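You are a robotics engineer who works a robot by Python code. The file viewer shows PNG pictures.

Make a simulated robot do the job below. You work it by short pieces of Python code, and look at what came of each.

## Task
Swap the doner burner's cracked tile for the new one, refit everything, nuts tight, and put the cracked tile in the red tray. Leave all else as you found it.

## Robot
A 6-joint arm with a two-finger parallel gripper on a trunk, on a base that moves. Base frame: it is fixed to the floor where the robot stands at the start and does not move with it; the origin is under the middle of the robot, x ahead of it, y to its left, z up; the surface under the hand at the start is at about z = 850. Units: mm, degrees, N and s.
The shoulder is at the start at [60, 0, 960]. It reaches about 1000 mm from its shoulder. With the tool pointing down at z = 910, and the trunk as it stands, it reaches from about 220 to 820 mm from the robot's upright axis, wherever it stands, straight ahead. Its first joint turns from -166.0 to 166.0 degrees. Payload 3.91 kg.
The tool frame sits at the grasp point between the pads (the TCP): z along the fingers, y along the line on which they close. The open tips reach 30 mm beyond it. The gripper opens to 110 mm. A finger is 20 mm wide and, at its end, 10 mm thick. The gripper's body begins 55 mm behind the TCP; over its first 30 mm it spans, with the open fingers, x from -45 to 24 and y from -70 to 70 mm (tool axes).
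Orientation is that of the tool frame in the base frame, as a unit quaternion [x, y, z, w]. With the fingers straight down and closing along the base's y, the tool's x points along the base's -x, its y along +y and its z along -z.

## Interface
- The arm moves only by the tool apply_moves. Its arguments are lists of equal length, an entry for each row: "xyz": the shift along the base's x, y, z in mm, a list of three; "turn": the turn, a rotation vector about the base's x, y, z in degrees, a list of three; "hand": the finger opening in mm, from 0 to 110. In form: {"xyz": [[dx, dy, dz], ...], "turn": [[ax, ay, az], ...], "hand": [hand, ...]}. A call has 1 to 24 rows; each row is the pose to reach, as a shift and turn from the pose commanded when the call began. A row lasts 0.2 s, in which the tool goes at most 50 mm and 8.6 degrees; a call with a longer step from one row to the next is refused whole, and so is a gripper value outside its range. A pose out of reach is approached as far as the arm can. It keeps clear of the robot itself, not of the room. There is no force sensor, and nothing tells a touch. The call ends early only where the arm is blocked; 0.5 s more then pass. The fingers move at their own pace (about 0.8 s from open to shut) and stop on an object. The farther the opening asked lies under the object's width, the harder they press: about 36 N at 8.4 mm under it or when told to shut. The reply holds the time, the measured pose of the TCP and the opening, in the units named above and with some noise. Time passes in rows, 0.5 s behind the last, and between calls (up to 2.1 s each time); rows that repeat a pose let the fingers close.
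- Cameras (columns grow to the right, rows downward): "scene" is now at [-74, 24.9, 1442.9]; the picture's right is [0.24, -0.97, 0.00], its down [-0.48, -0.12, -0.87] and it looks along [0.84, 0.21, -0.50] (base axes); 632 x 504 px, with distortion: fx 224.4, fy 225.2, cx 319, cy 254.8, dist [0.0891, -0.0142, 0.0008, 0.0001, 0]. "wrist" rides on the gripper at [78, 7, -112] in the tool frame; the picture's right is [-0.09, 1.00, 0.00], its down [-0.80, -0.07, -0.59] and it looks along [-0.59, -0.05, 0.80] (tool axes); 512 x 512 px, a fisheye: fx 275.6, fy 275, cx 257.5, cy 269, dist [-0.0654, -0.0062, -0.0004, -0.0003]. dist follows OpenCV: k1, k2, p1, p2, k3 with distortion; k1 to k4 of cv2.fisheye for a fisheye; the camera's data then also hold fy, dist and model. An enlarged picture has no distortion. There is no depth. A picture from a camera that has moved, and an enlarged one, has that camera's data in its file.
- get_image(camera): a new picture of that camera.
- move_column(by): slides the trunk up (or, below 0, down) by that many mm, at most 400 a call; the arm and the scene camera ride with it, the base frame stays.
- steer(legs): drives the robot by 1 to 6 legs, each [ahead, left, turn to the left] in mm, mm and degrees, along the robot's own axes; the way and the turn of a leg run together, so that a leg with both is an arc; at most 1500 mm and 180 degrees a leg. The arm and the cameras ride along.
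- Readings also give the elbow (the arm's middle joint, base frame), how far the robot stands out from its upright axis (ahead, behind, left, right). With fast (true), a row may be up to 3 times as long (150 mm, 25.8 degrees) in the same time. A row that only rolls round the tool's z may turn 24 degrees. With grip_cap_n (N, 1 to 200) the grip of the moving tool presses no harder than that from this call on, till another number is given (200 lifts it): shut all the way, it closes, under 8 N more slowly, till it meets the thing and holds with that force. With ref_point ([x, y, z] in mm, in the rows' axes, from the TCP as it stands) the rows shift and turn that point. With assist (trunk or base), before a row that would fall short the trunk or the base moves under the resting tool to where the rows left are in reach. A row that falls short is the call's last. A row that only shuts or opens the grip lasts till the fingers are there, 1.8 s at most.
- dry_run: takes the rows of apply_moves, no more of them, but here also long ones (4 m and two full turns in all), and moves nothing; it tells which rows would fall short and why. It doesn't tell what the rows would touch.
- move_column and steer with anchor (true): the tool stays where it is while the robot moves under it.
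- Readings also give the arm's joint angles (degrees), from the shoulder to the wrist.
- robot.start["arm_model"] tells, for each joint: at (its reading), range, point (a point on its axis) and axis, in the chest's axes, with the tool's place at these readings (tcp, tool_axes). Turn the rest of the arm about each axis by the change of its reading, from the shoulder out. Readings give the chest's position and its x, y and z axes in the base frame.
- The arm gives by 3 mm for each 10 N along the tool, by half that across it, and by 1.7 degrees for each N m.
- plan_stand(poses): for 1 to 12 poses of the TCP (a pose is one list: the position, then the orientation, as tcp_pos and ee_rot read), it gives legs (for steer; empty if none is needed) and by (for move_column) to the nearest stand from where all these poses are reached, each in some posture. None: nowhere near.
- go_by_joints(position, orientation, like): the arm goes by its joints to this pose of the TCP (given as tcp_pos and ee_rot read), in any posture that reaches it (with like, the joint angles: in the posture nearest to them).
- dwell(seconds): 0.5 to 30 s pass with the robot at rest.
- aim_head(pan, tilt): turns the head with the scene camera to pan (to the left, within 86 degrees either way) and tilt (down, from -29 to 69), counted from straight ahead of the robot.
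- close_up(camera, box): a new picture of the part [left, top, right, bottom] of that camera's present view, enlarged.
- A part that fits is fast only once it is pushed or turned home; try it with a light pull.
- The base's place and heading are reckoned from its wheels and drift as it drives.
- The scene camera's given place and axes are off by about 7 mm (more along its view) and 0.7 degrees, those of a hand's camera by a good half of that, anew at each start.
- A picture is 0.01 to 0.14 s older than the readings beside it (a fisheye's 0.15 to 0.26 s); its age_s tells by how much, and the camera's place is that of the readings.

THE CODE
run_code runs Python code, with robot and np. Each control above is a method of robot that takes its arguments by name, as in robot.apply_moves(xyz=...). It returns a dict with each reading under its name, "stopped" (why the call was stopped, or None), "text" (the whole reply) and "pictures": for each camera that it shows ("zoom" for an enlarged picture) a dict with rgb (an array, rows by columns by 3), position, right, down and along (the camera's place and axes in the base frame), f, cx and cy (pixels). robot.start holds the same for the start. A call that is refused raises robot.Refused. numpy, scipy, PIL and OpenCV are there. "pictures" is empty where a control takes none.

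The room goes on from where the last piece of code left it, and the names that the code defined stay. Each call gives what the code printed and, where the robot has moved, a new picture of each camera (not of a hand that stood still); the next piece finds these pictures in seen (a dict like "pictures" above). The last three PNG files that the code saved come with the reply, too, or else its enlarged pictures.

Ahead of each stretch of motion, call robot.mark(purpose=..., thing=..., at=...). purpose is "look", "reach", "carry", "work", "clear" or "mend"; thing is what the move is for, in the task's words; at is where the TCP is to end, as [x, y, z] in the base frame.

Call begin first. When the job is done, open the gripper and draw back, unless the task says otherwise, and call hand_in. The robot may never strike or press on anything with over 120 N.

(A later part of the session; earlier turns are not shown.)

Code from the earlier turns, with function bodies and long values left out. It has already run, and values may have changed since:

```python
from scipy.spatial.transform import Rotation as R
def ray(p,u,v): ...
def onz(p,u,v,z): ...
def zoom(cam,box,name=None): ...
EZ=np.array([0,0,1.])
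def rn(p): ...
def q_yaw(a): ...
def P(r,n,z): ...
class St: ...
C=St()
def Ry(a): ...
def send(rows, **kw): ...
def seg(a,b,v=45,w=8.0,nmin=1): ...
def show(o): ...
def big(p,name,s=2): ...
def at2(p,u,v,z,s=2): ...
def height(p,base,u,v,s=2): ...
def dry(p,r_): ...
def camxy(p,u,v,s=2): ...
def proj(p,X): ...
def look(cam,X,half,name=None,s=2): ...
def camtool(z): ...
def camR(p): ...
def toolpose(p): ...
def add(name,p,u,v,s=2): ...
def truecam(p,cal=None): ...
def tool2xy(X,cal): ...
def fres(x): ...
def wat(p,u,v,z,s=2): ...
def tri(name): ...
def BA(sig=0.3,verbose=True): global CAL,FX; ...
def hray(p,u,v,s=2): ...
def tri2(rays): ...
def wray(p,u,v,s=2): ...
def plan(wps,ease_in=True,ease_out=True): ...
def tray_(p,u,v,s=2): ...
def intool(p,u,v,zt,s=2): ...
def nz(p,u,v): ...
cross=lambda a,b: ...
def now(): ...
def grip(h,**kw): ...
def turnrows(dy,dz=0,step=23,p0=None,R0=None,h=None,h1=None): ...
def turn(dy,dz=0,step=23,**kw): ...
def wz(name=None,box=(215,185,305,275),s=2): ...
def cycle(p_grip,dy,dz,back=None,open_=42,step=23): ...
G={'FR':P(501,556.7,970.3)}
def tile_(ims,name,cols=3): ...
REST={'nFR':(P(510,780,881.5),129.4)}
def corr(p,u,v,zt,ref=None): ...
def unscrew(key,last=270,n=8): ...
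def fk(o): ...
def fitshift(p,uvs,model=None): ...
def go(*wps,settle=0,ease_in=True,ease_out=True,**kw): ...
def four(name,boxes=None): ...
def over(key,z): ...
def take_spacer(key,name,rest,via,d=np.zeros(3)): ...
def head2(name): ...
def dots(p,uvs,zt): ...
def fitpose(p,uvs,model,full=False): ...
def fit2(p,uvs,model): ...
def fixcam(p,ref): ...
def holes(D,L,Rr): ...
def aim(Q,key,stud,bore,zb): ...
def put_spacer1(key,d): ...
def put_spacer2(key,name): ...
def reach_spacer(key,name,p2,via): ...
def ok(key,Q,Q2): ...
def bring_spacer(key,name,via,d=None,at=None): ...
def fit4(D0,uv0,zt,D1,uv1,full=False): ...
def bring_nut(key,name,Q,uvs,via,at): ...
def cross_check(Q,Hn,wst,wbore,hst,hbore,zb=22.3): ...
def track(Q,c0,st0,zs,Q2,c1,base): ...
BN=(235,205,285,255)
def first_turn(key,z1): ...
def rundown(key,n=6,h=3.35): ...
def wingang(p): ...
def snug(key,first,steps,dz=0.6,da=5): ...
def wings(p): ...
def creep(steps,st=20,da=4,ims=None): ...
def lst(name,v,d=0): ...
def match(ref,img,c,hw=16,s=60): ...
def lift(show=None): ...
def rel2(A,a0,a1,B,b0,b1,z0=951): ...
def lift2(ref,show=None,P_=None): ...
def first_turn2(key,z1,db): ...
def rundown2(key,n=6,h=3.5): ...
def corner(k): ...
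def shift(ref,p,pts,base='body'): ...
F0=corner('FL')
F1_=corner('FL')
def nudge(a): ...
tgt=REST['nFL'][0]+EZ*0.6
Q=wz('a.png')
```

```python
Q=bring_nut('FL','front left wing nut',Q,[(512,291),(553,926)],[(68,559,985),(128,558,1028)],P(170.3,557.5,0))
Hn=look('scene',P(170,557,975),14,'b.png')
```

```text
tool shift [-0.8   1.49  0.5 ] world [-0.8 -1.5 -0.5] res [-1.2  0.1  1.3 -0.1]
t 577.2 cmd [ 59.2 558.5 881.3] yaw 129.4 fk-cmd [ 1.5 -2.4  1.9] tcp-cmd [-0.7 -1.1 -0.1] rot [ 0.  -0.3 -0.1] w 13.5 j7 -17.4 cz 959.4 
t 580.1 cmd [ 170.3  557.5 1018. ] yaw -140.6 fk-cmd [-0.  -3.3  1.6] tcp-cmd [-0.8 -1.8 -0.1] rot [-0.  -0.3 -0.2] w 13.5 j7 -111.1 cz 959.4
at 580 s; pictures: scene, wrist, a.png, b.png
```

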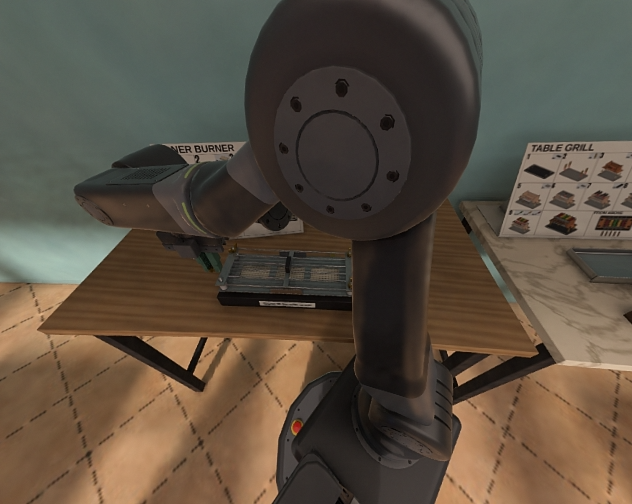

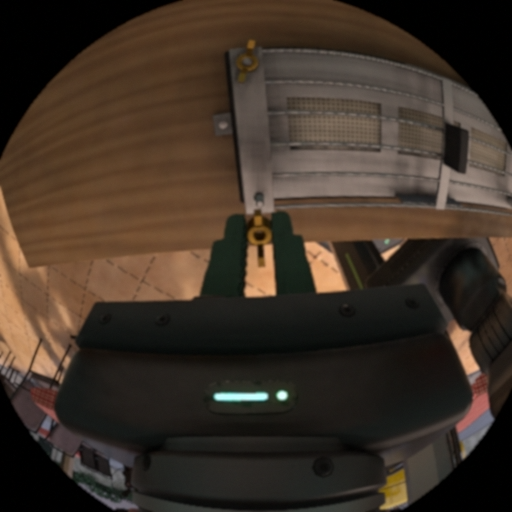

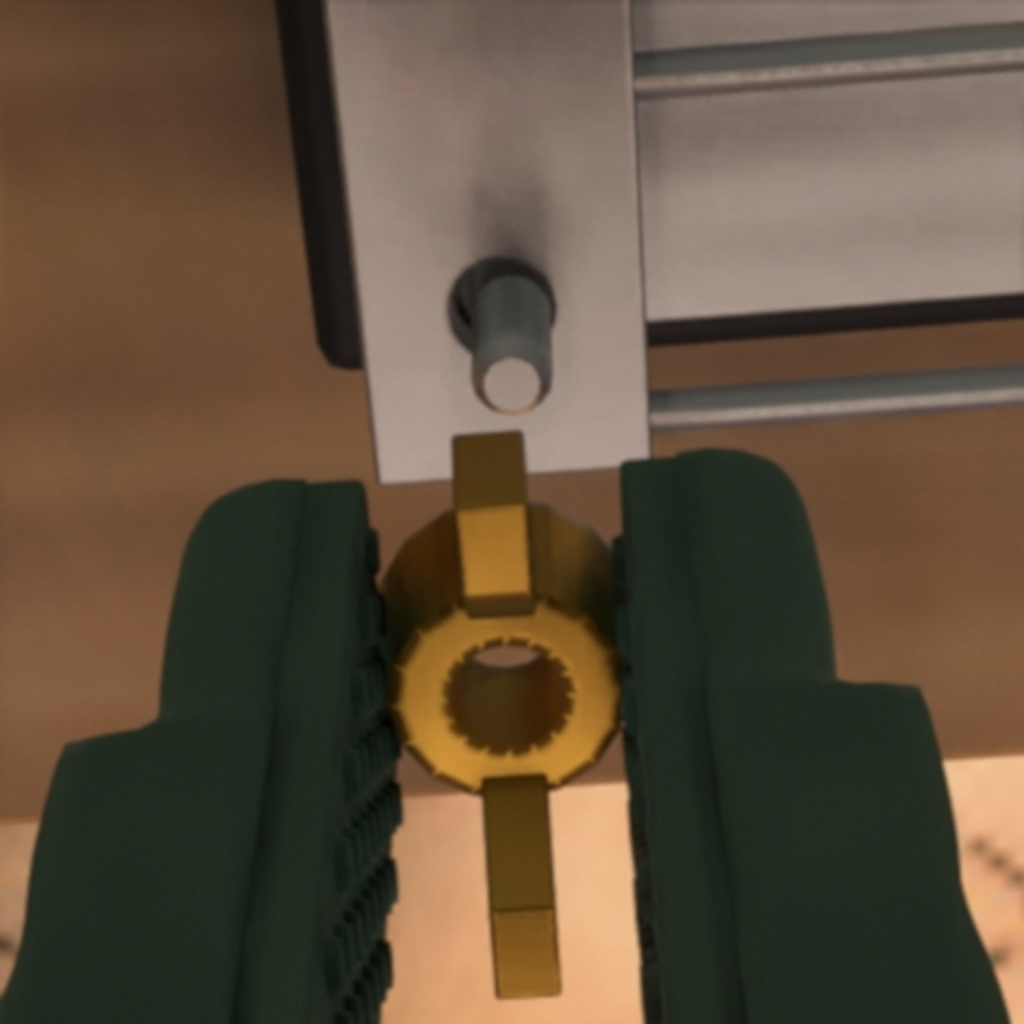

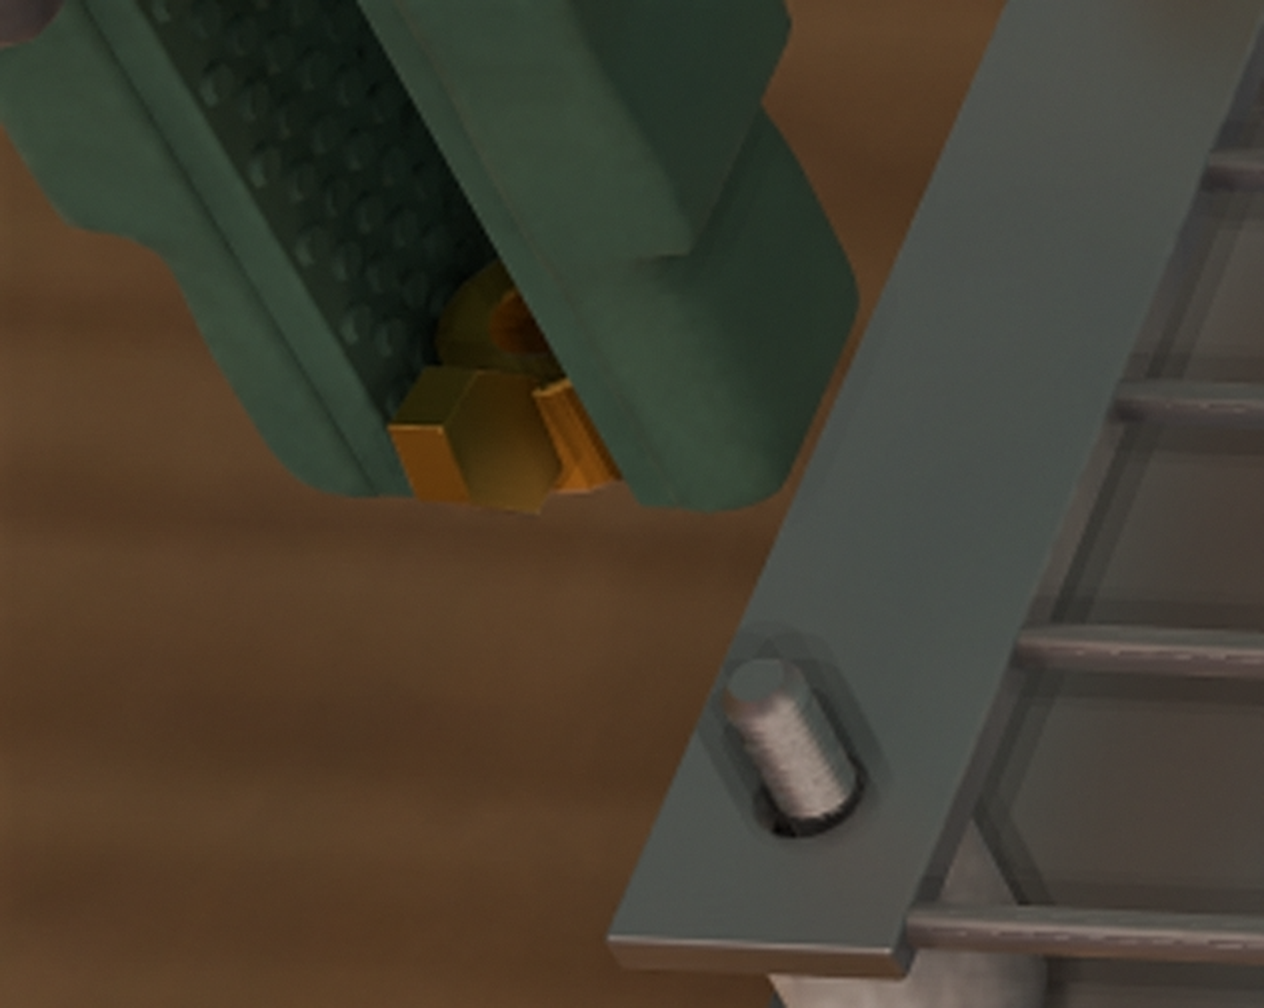

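```python
b=intool(Q,509,696,22.3);print(intool(Q,511,384,66.0),b)
e,dz=cross_check(Q,Hn,(511,384),(509,696),(755,680),(540,316))
print(rn(e))
if np.linalg.norm(e)<3 and 41<dz<47:
    p1=C.p+e+P(0,-0.3,0);p1[2]=986.5
    go(dict(p=p1+EZ*6,v=18),dict(p=p1,v=6),settle=2)
    Q2=wz('a.png',box=(210,170,310,270));Hn2=look('scene',P(170,557,955),14,'b.png')
```

```text
[-0.51175427  0.53224899 66.        ] [-1.1520598  0.0923978 22.3      ]
miss 0.24 dz 43.6 wrist [  0.4   0.7 -43.6] head [  0.7   0.8 -43.6]
[0.6 0.7 0. ]
t 581.8 cmd [170.9 557.9 986.5] yaw -140.6 fk-cmd [ 1.1 -1.7  0.3] tcp-cmd [-0.7  0.9  0. ] rot [-0.  -0.3 -0.4] w 13.5 j7 -111.4 cz 959.4
at 582 s; pictures: scene, wrist, a.png, b.png
```

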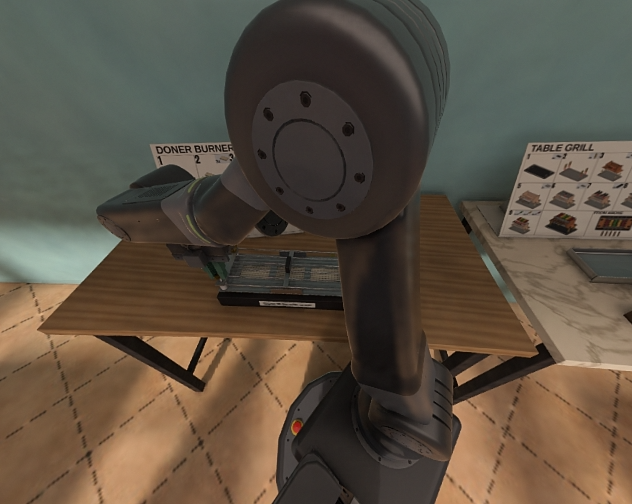

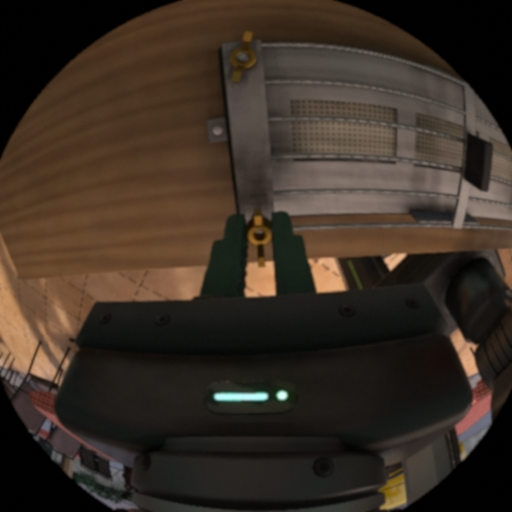

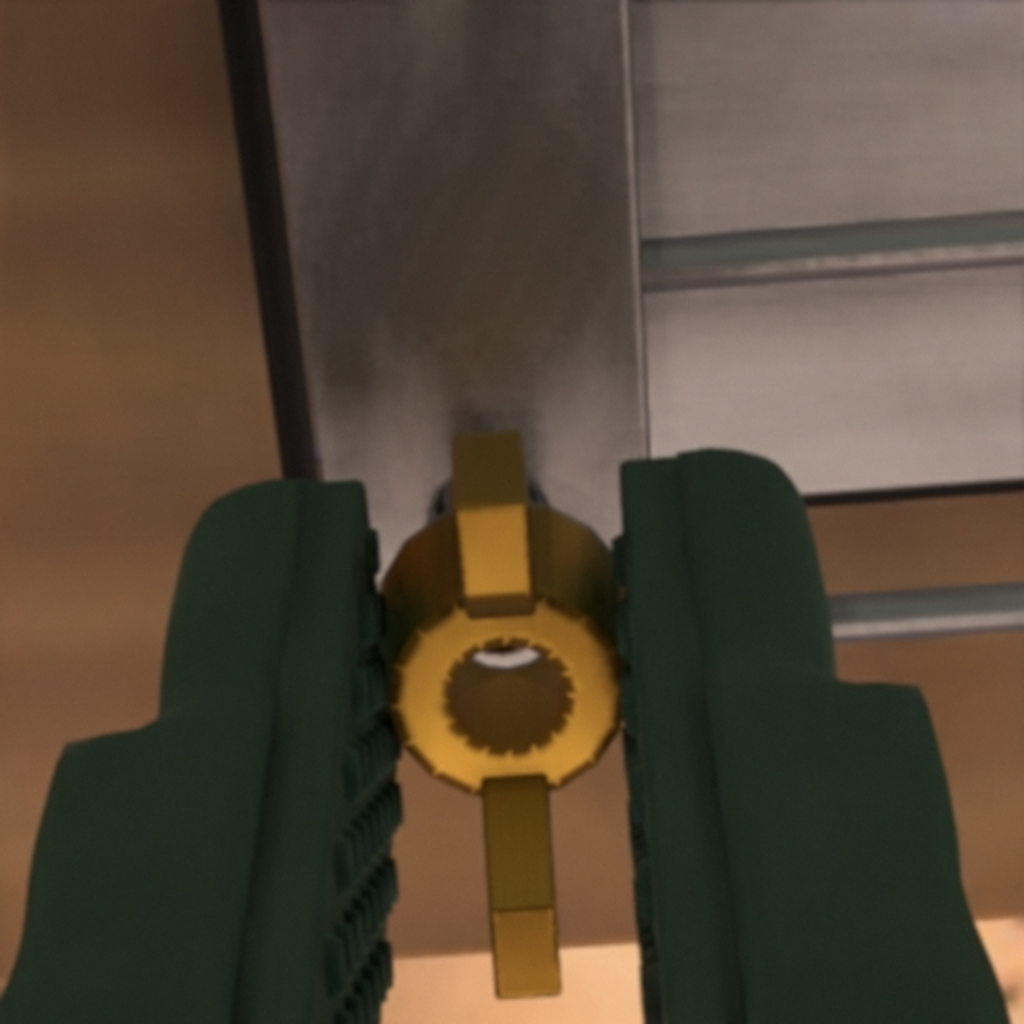

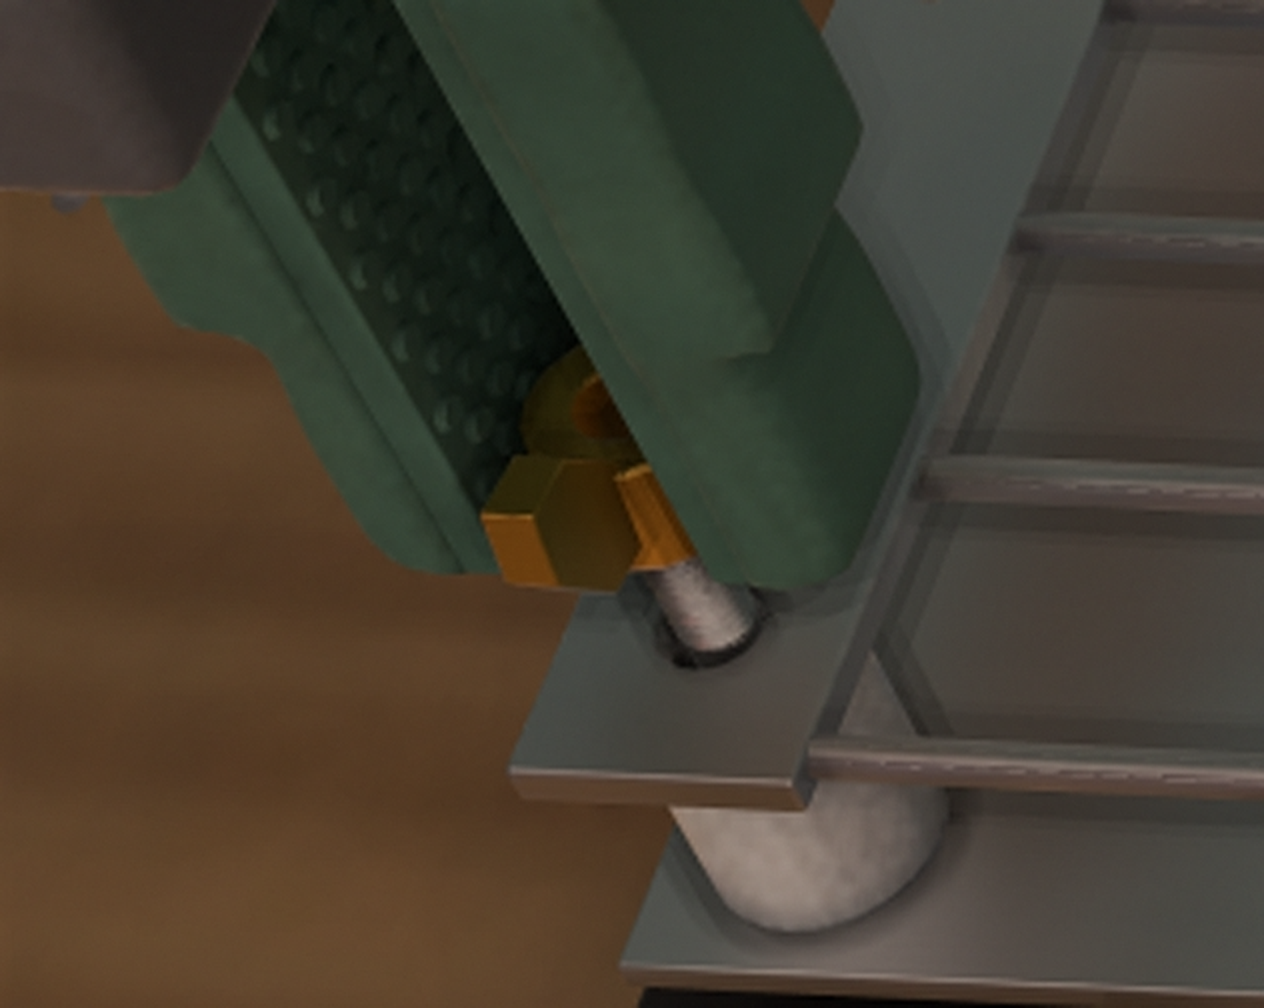

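```python
d,gap=track(Q,[(635,53),(637,99)],(511,384),65.9,Q2,[(641,240),(644,292)],np.array([b[0],b[1],31.8]))
eh=at2(Hn2,656,510,953)-at2(Hn2,622,401,953+9.5+gap);print('head',rn(eh))
e=(d+eh)/2;e[2]=0;print(rn(e))
if np.linalg.norm((d-eh)[:2])<1.6 and np.linalg.norm(e)<2.3:
    p1=C.p+e
    go(dict(p=p1-EZ*0.5,v=2),dict(p=p1-EZ*7,v=3),settle=1)
    Q3=wz('a.png',box=(210,170,310,270))
```

```text
shift [ -1.6   -1.13 -32.87] fk dz -32.8 stud [-2.07 -0.6  33.03] gap 1.2 move [-0.7 -0.9  0. ] [ 0.4  0.6 -0.4 -0.6 -0.1]
head [ -0.3  -2.  -10.7]
[-0.5 -1.4  0. ]
t 583.3 cmd [170.3 556.5 979.5] yaw -140.6 fk-cmd [ 1.3 -1.9  1. ] tcp-cmd [-0.6  1.1 -0.3] rot [ 0.  -0.1 -0.4] w 13.5 j7 -111.1 cz 959.4
at 583 s; pictures: scene, wrist, a.png
```

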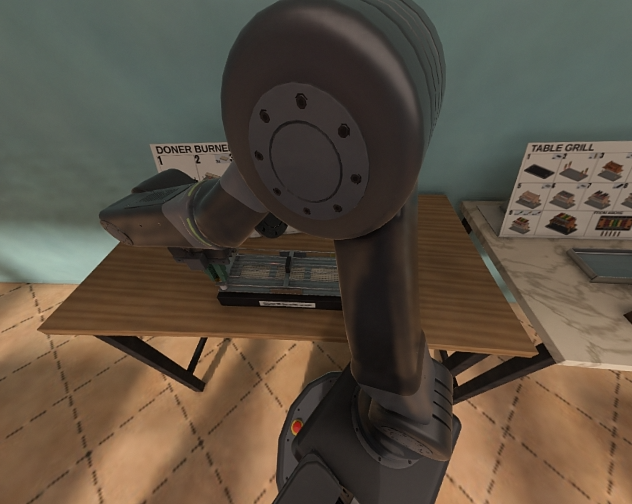

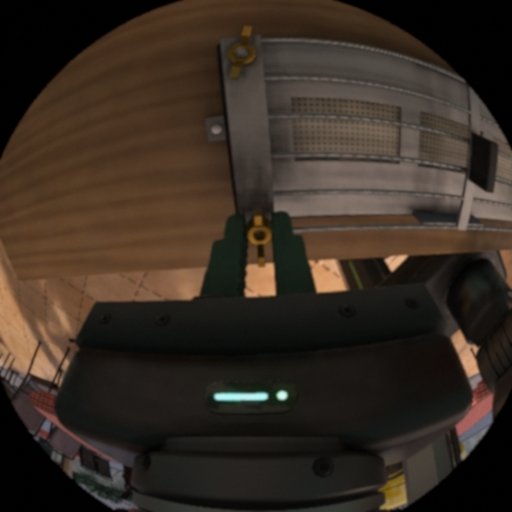

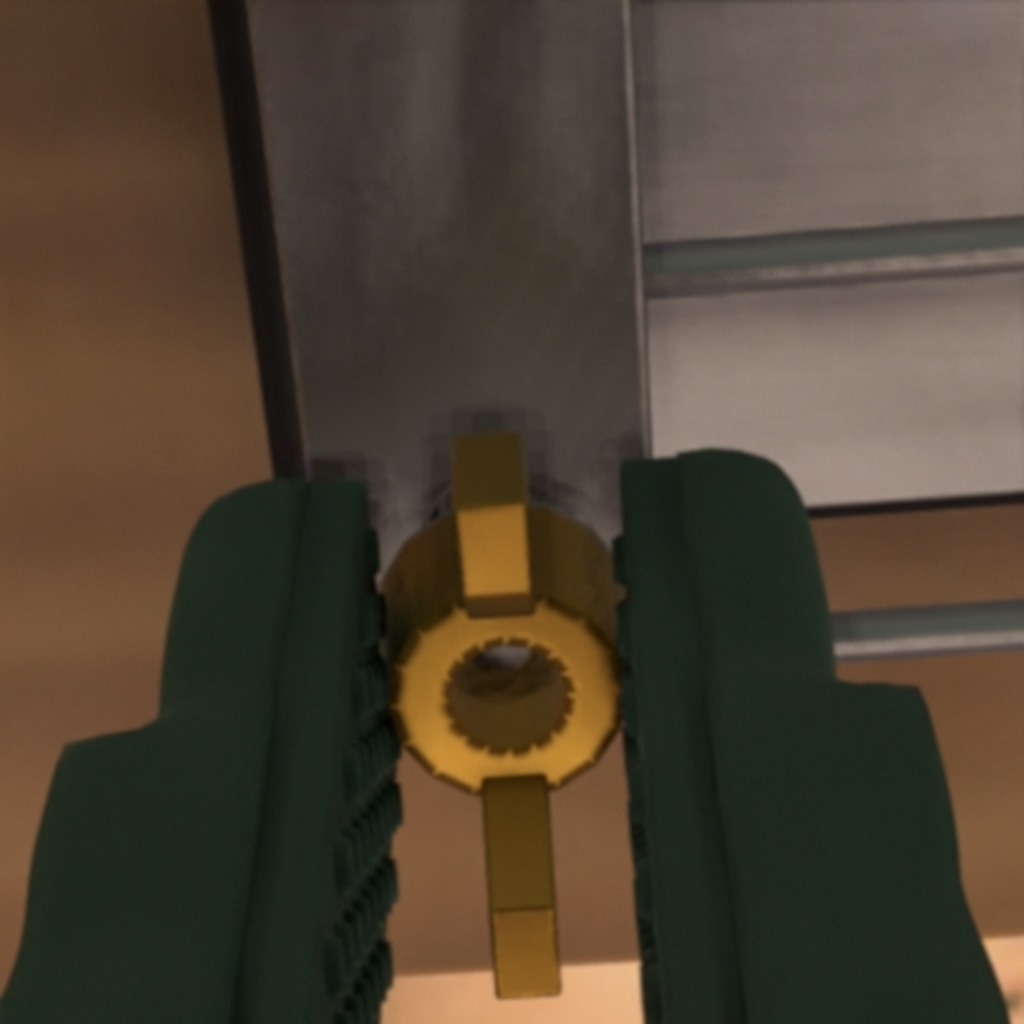

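```python
d,gap=track(Q,[(635,53),(637,99)],(511,384),65.9,Q3,[(644,245),(647,299)],np.array([b[0],b[1],31.8]))
Hn3=look('scene',P(170,557,955),14,'b.png')
```

```text
shift [  0.44  -1.15 -39.24] fk dz -39.1 stud [-0.03 -0.62 26.66] gap -5.1 move [-0.7  1.1  0. ] [ 0.4  0.6 -0.4 -0.6 -0.1]
at 583 s; pictures: b.png
```

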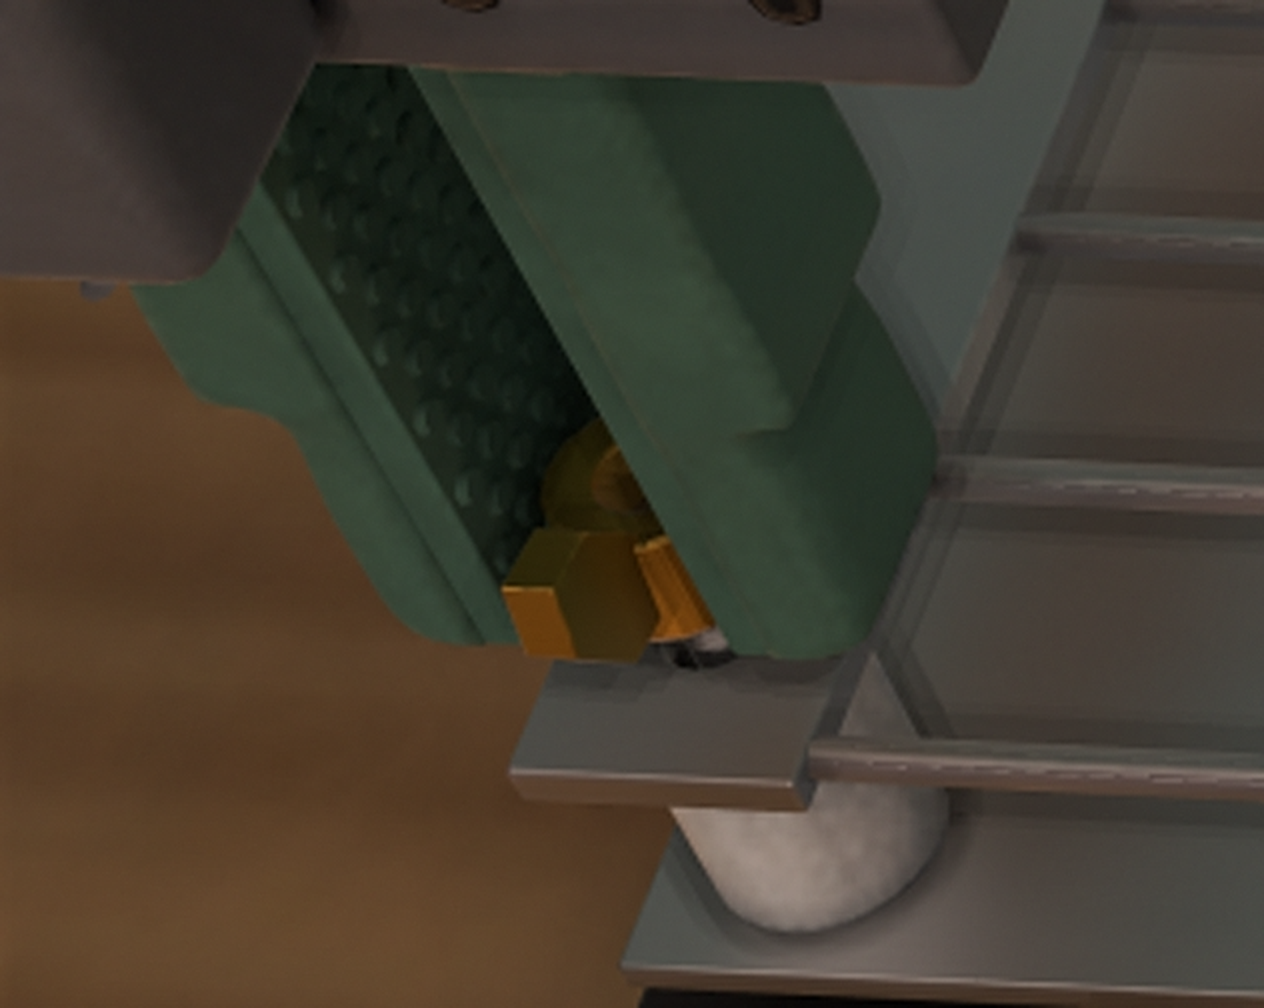

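```python
p1=C.p+P(-0.3,0.7,0);p2=p1.copy();p2[2]=972.4
go(dict(p=p1-EZ*1.5,v=3),dict(p=p2,v=4),settle=1)
U0=wz(box=(225,200,295,270))
ok=(C.fk-C.p)[2]<4.2
if ok:
    robot.mark(purpose='work',thing='front left wing nut',at=[float(x) for x in G['FL']])
    first_turn2('FL',971.8,(-1.2,0))
U1=wz(box=(225,200,295,270))
tile_([U0['rgb'],U1['rgb']],'a.png',2)
```

```text
t 584.6 cmd [170.  557.2 972.4] yaw -140.6 fk-cmd [ 0.5 -1.8  3. ] tcp-cmd [-1.3 -0.7  2.2] rot [-0.  -0.3 -0.4] w 13.5 j7 -111.1 cz 959.4 
t 587.9 cmd [169.  557.5 971.8] yaw -50.6 fk-cmd [ 1.4 -2.   1.6] tcp-cmd [-0.8 -0.7  1.6] rot [-0.5 -0.  -0.3] w 13.4 j7 158.8 cz 960.4
at 588 s; pictures: scene, wrist, a.png
```

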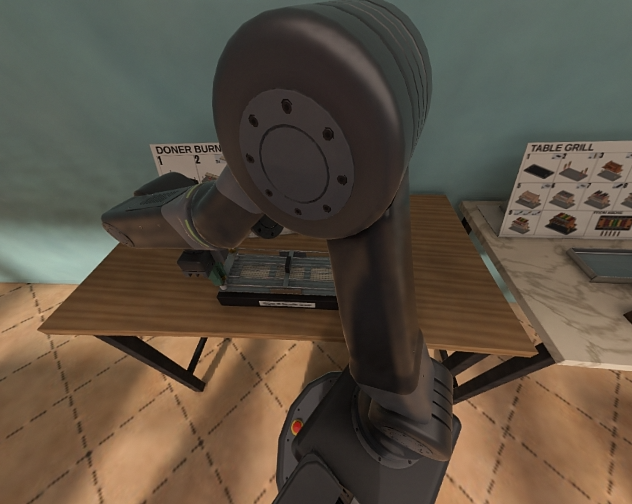

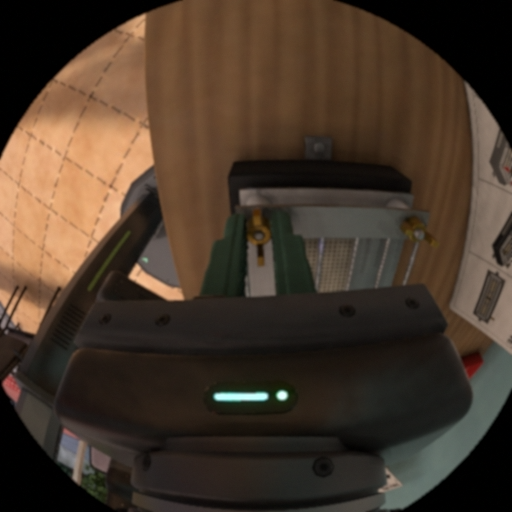

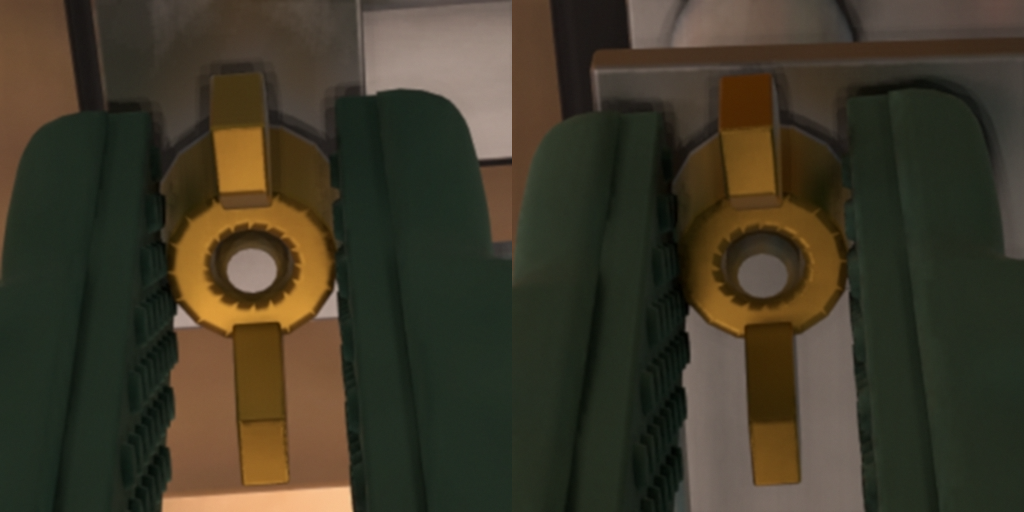

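```python
rundown2('FL')
q=wz('b.png')
```

```text
t 593.5 cmd [170.2 557.5 973.1] yaw -50.6 fk-cmd [ 1.1 -2.2  1.2] tcp-cmd [-1.3 -0.7  0.7] rot [-0.1  0.2 -0.2] w 13.3 j7 158.5 cz 960.4 
  wings [5.9 3.1]
t 599.1 cmd [170.2 557.5 972.6] yaw -50.6 fk-cmd [ 1.  -2.1  0.9] tcp-cmd [-1.3 -0.7  0.3] rot [-0.2  0.2 -0.3] w 13.4 j7 158.5 cz 959.3 
  wings [5.9 3.1]
t 604.4 cmd [170.2 557.5 972.1] yaw -50.6 fk-cmd [ 1.  -2.7  0.6] tcp-cmd [-1.  -0.6  0.1] rot [-0.4  0.   0. ] w 13.4 j7 158.3 cz 959.4 
  wings [6.4 3.5]
t 610.2 cmd [170.2 557.5 971.6] yaw -50.6 fk-cmd [ 0.8 -2.2  1.2] tcp-cmd [-1.  -0.7  0.7] rot [-0.2 -0.1 -0.2] w 13.3 j7 158.8 cz 959.4 
  wings [6.3 3.8]
t 616.0 cmd [170.2 557.5 971.1] yaw -50.6 fk-cmd [ 1.1 -2.   1.3] tcp-cmd [-1.6 -0.7  0.2] rot [-0.3 -0.1 -0.2] w 13.4 j7 158.8 cz 959.4 
  wings [6.6 3.9]
t 621.8 cmd [170.2 557.5 970.6] yaw -50.6 fk-cmd [ 1.1 -2.5  0.8] tcp-cmd [-0.7 -1.2 -1.2] rot [ 0.1 -0.2 -0.3] w 13.6 j7 158.9 cz 959.4 
  wings [7.  3.5]
at 622 s; pictures: scene, wrist, a.png, b.png
```

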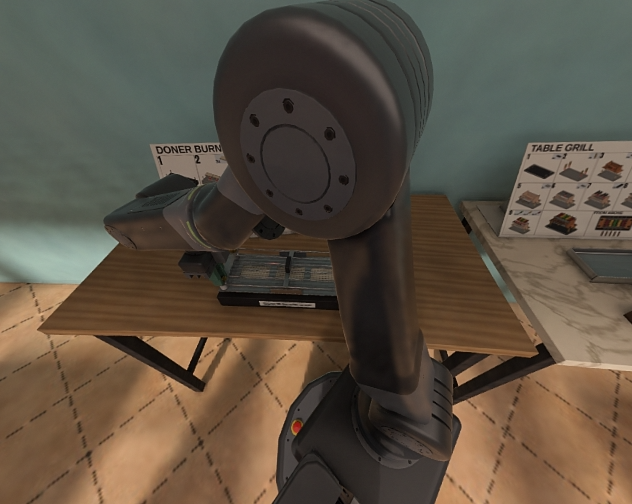

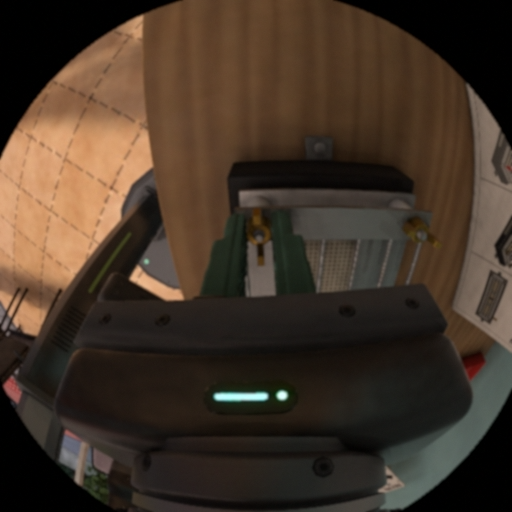

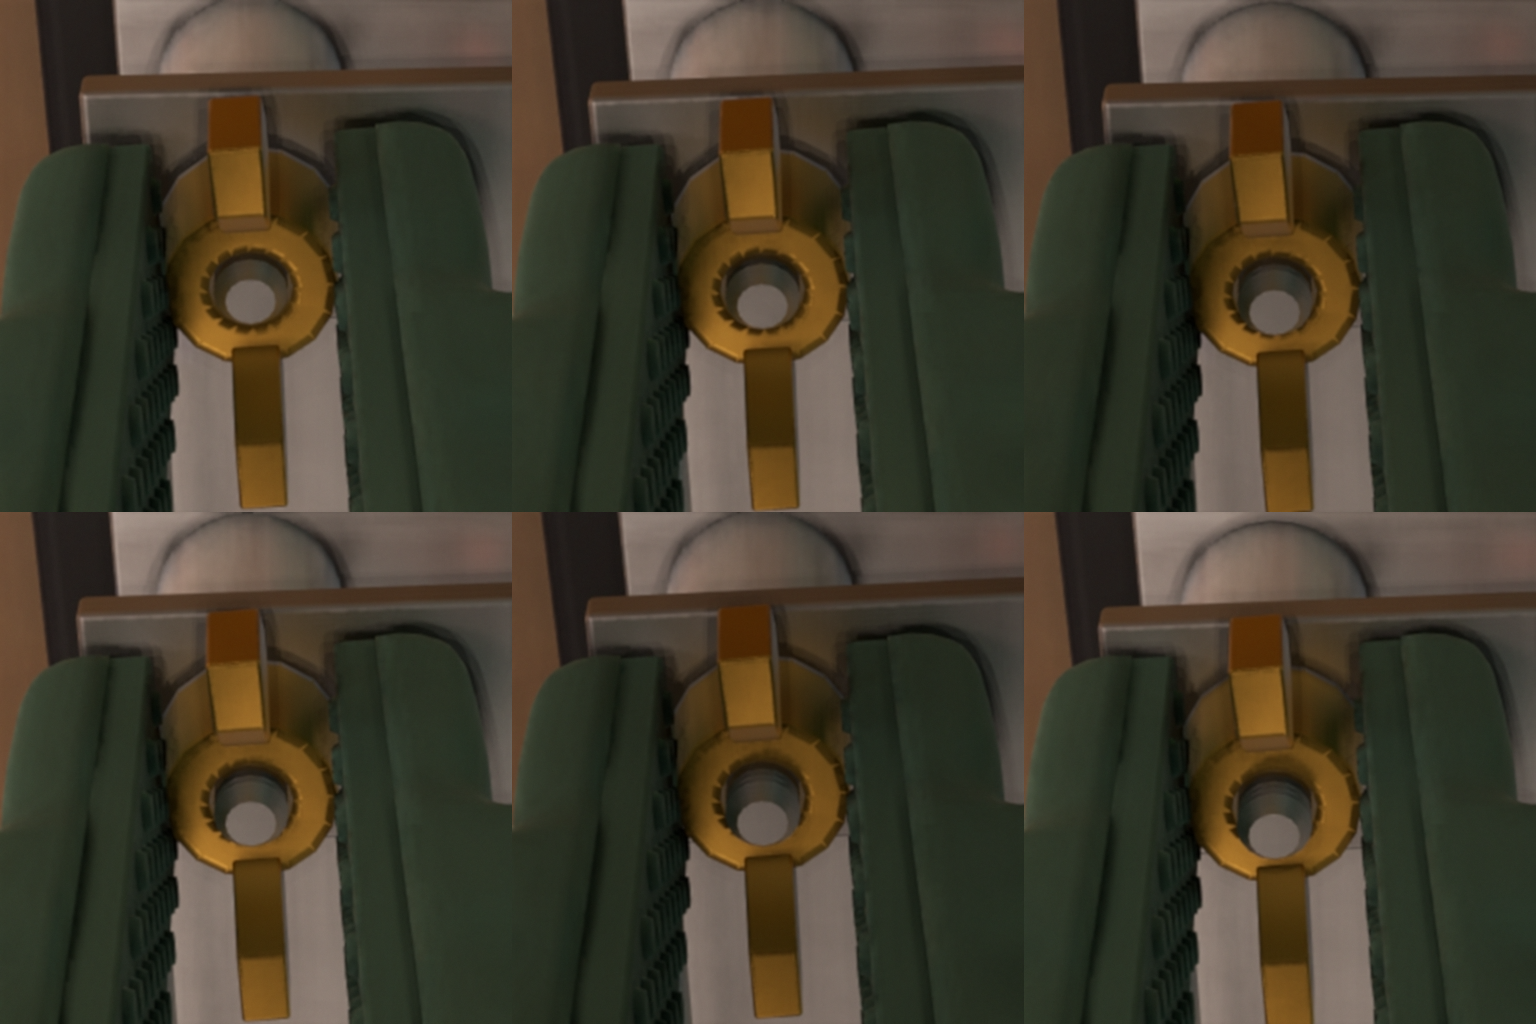

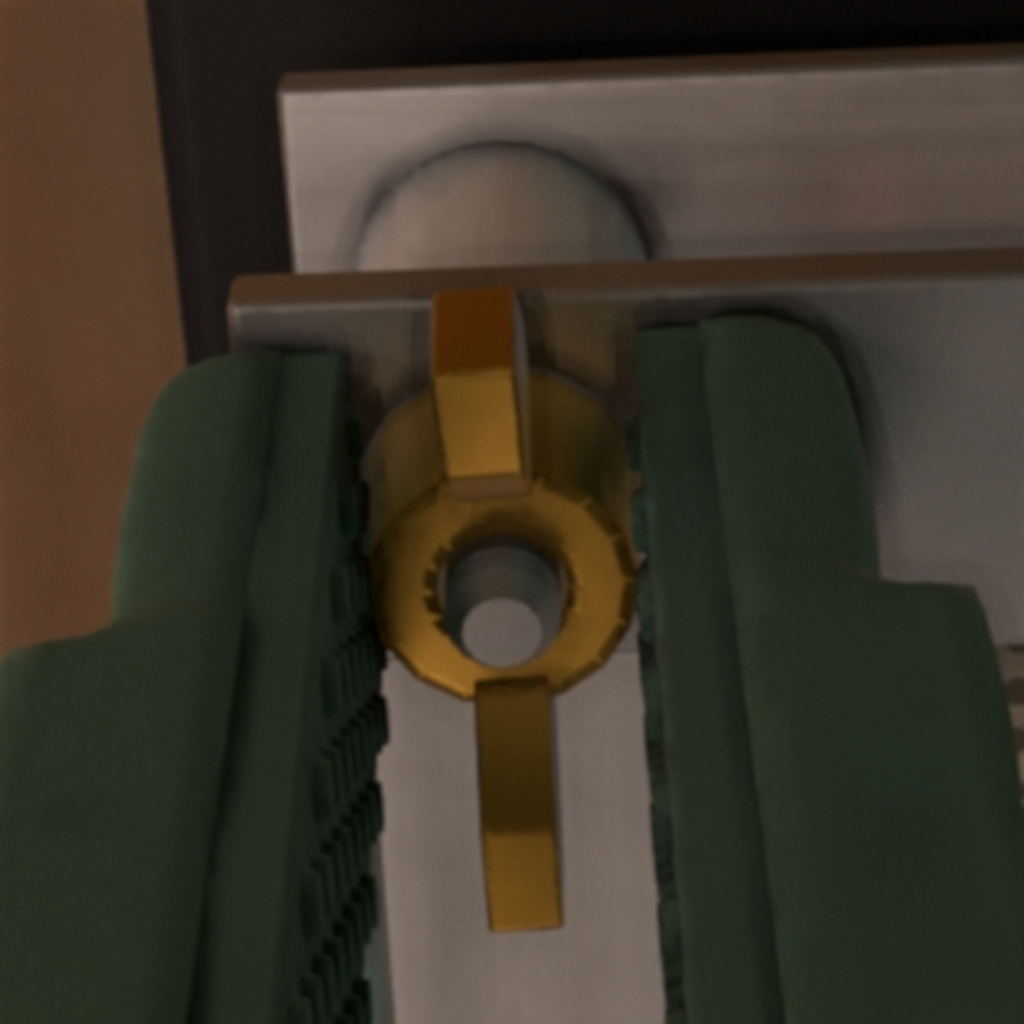

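```python
cycle(G['FL']+EZ*0.4,-115,-0.3,back=180)
q1=wz('a.png');print(wings(wz(box=BN)))
```

```text
t 627.1 cmd [170.2 557.5 970.6] yaw 14.4 fk-cmd [ 1.1 -1.8  0.8] tcp-cmd [-0.8 -0.9 -0.7] rot [-0.2 -0.3  0.2] w 13.4 j7 93.5 cz 959.5 
[7.6 4.1]
at 627 s; pictures: scene, wrist, a.png
```

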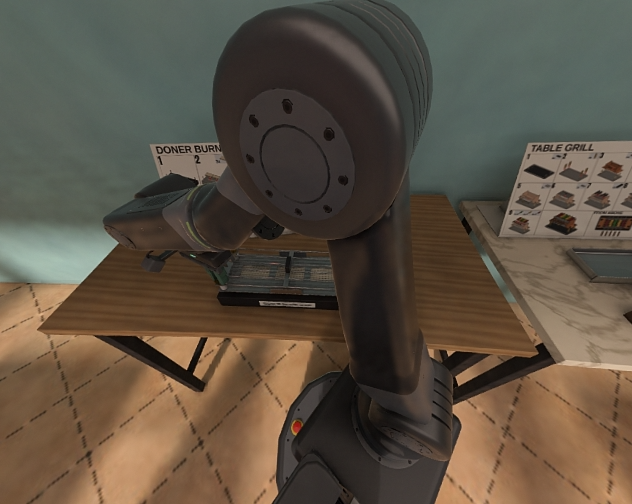

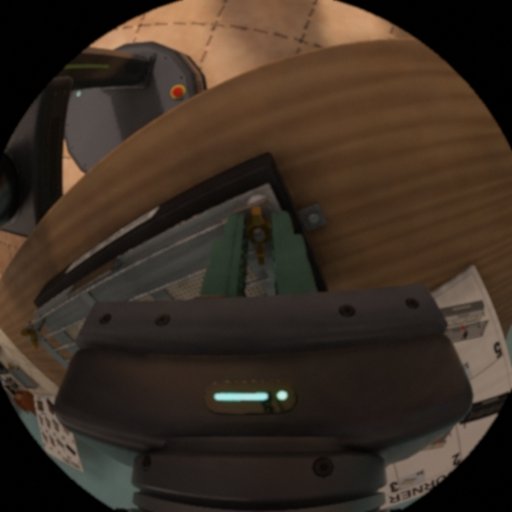

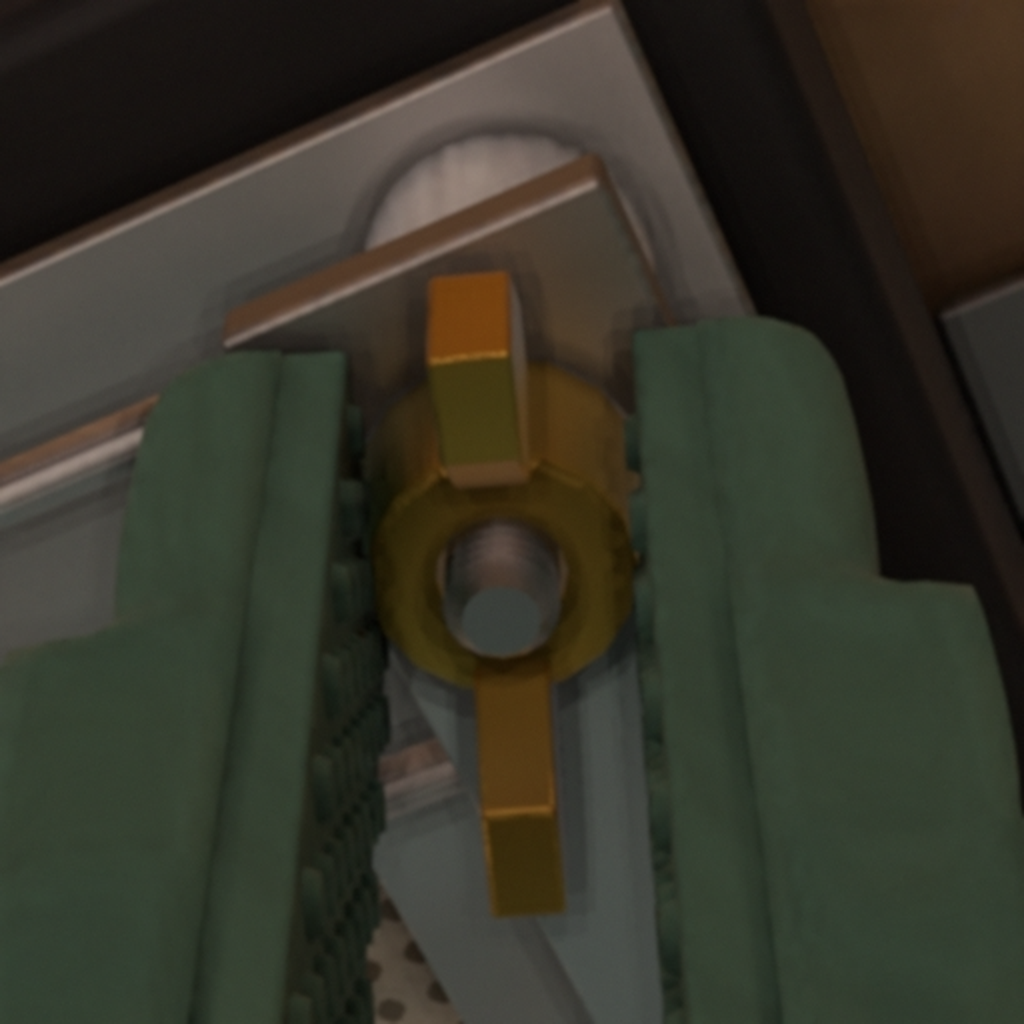

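```python
nudge(22)
q2=wz('a.png');print(wings(wz(box=BN)))
```

```text
t 628.1 cmd [170.2 557.5 970.6] yaw -7.6 fk-cmd [ 1.3 -2.1  0.7] tcp-cmd [-1.9 -0.5 -0.5] rot [0.  0.  0.4] w 13.5 j7 115.2 cz 959.4 
[16.6 11.2]
at 628 s; pictures: scene, wrist, a.png
```

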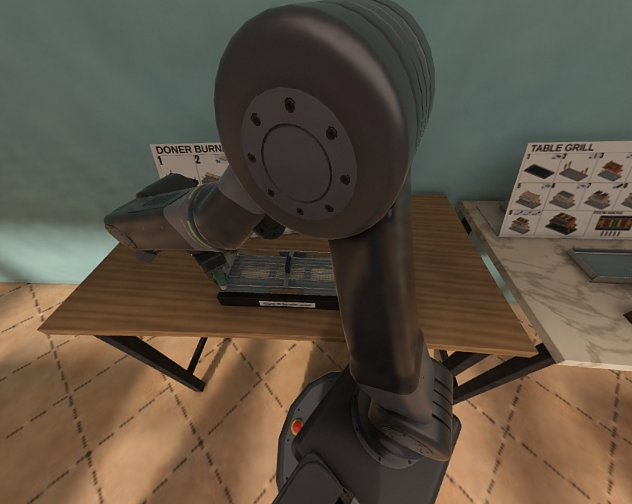

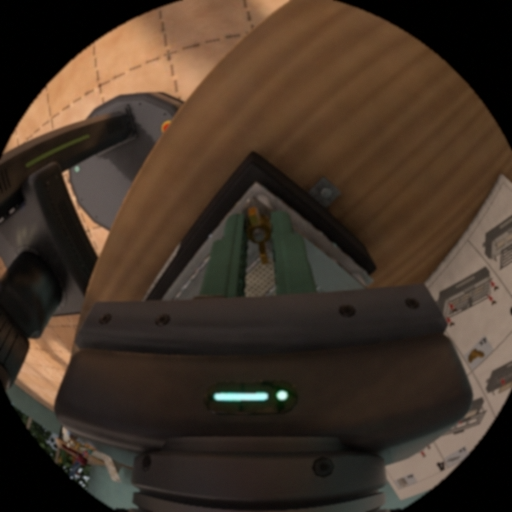

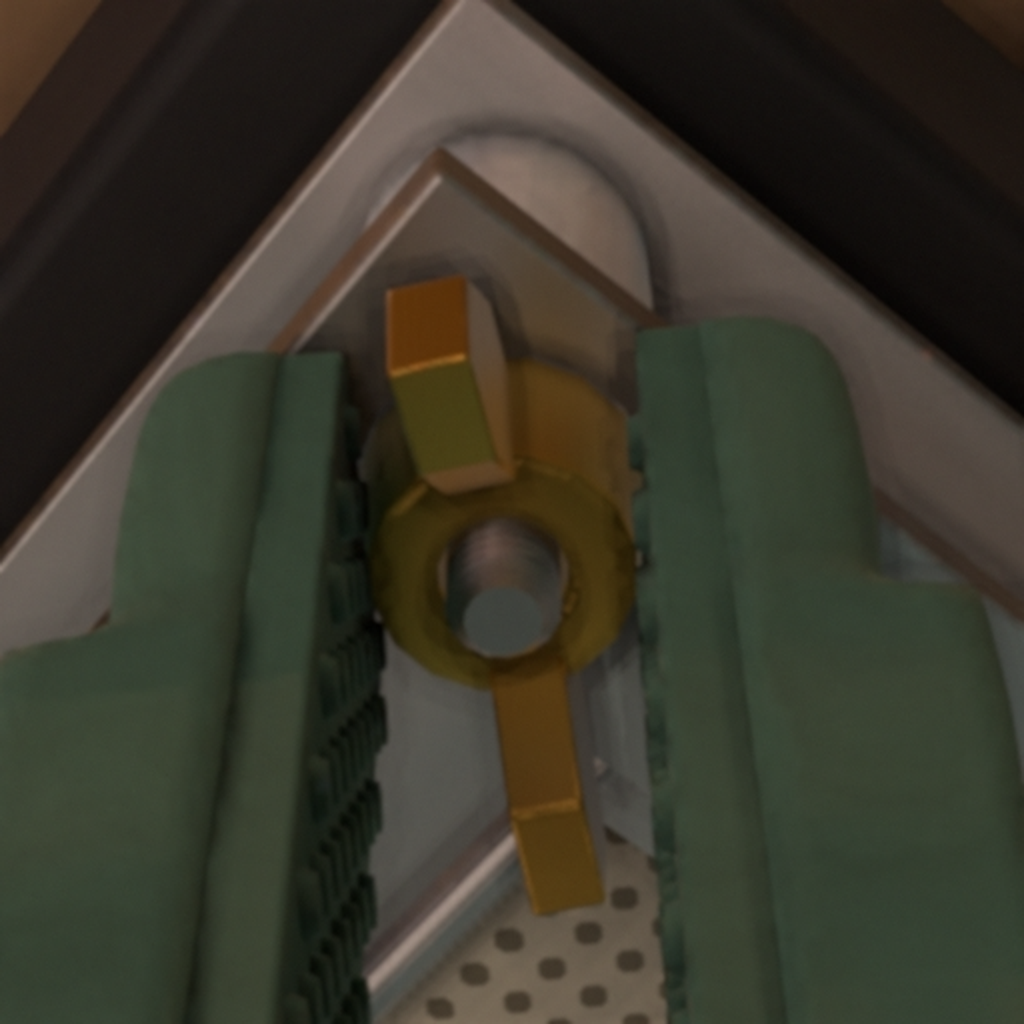

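```python
nudge(14)
q2=wz('a.png');print(wings(wz(box=BN)))
```

```text
t 629.0 cmd [170.2 557.5 970.6] yaw -21.6 fk-cmd [ 0.9 -2.6  1.9] tcp-cmd [-0.2 -0.1 -0.4] rot [-0.1  0.1 -0.3] w 13.9 j7 129.5 cz 959.4 
[27.9 21. ]
at 629 s; pictures: scene, wrist, a.png
```

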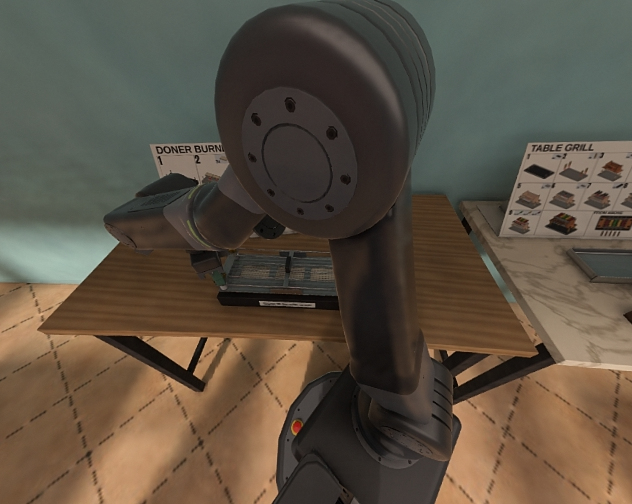

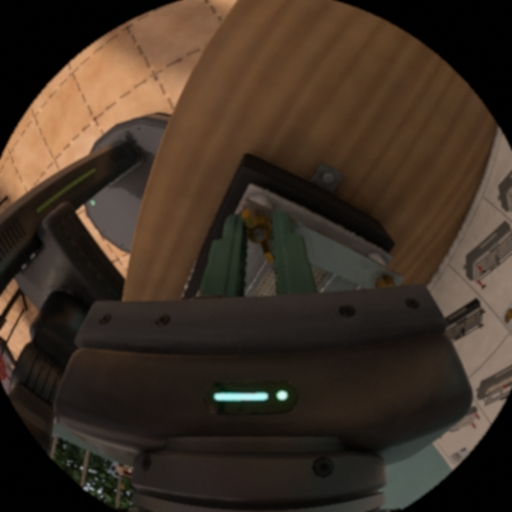

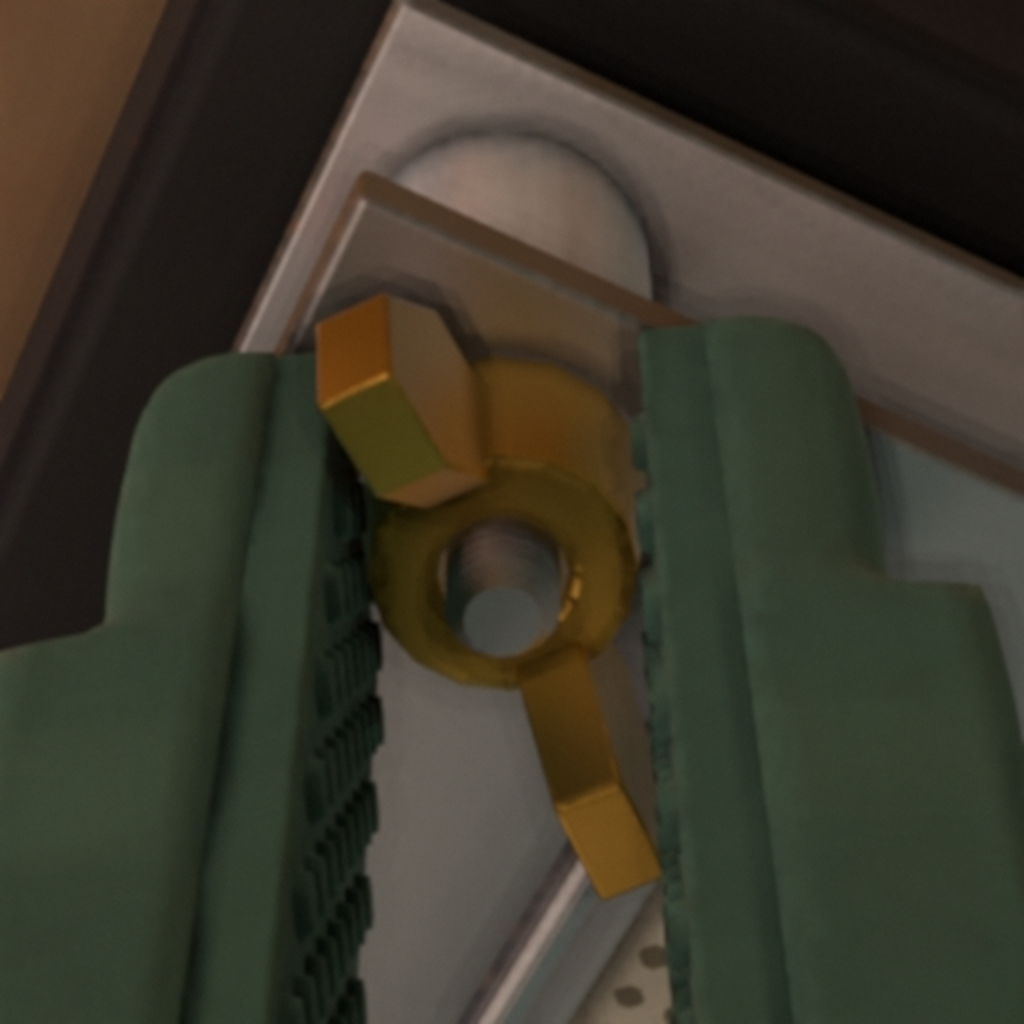

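```python
robot.mark(purpose='clear',thing='front left wing nut',at=[float(x) for x in C.p+EZ*35])
send([(C.p,C.R,42)])
tgt=G['BR']+EZ*0.5
robot.mark(purpose='reach',thing='back right wing nut',at=[float(x) for x in tgt])
go(dict(p=C.p+EZ*32,v=28),dict(p=P(225,575,1018),R=Ry(-8),w=15),dict(p=P(465,650,1016),R=Ry(35),w=15,v=60),dict(p=P(501.2,661,998),R=Ry(39.4),v=30),dict(p=tgt,v=18),fast=True,settle=1)
q0=wz('a.png')
```

```text
t 633.6 cmd [501.2 661.  970.8] yaw 39.4 fk-cmd [-0.1 -3.4  0.7] tcp-cmd [-1.7 -0.7 -0.7] rot [-0.3  0.1 -0.5] w 42.3 j7 25.6 cz 960.1
at 634 s; pictures: scene, wrist, a.png
```

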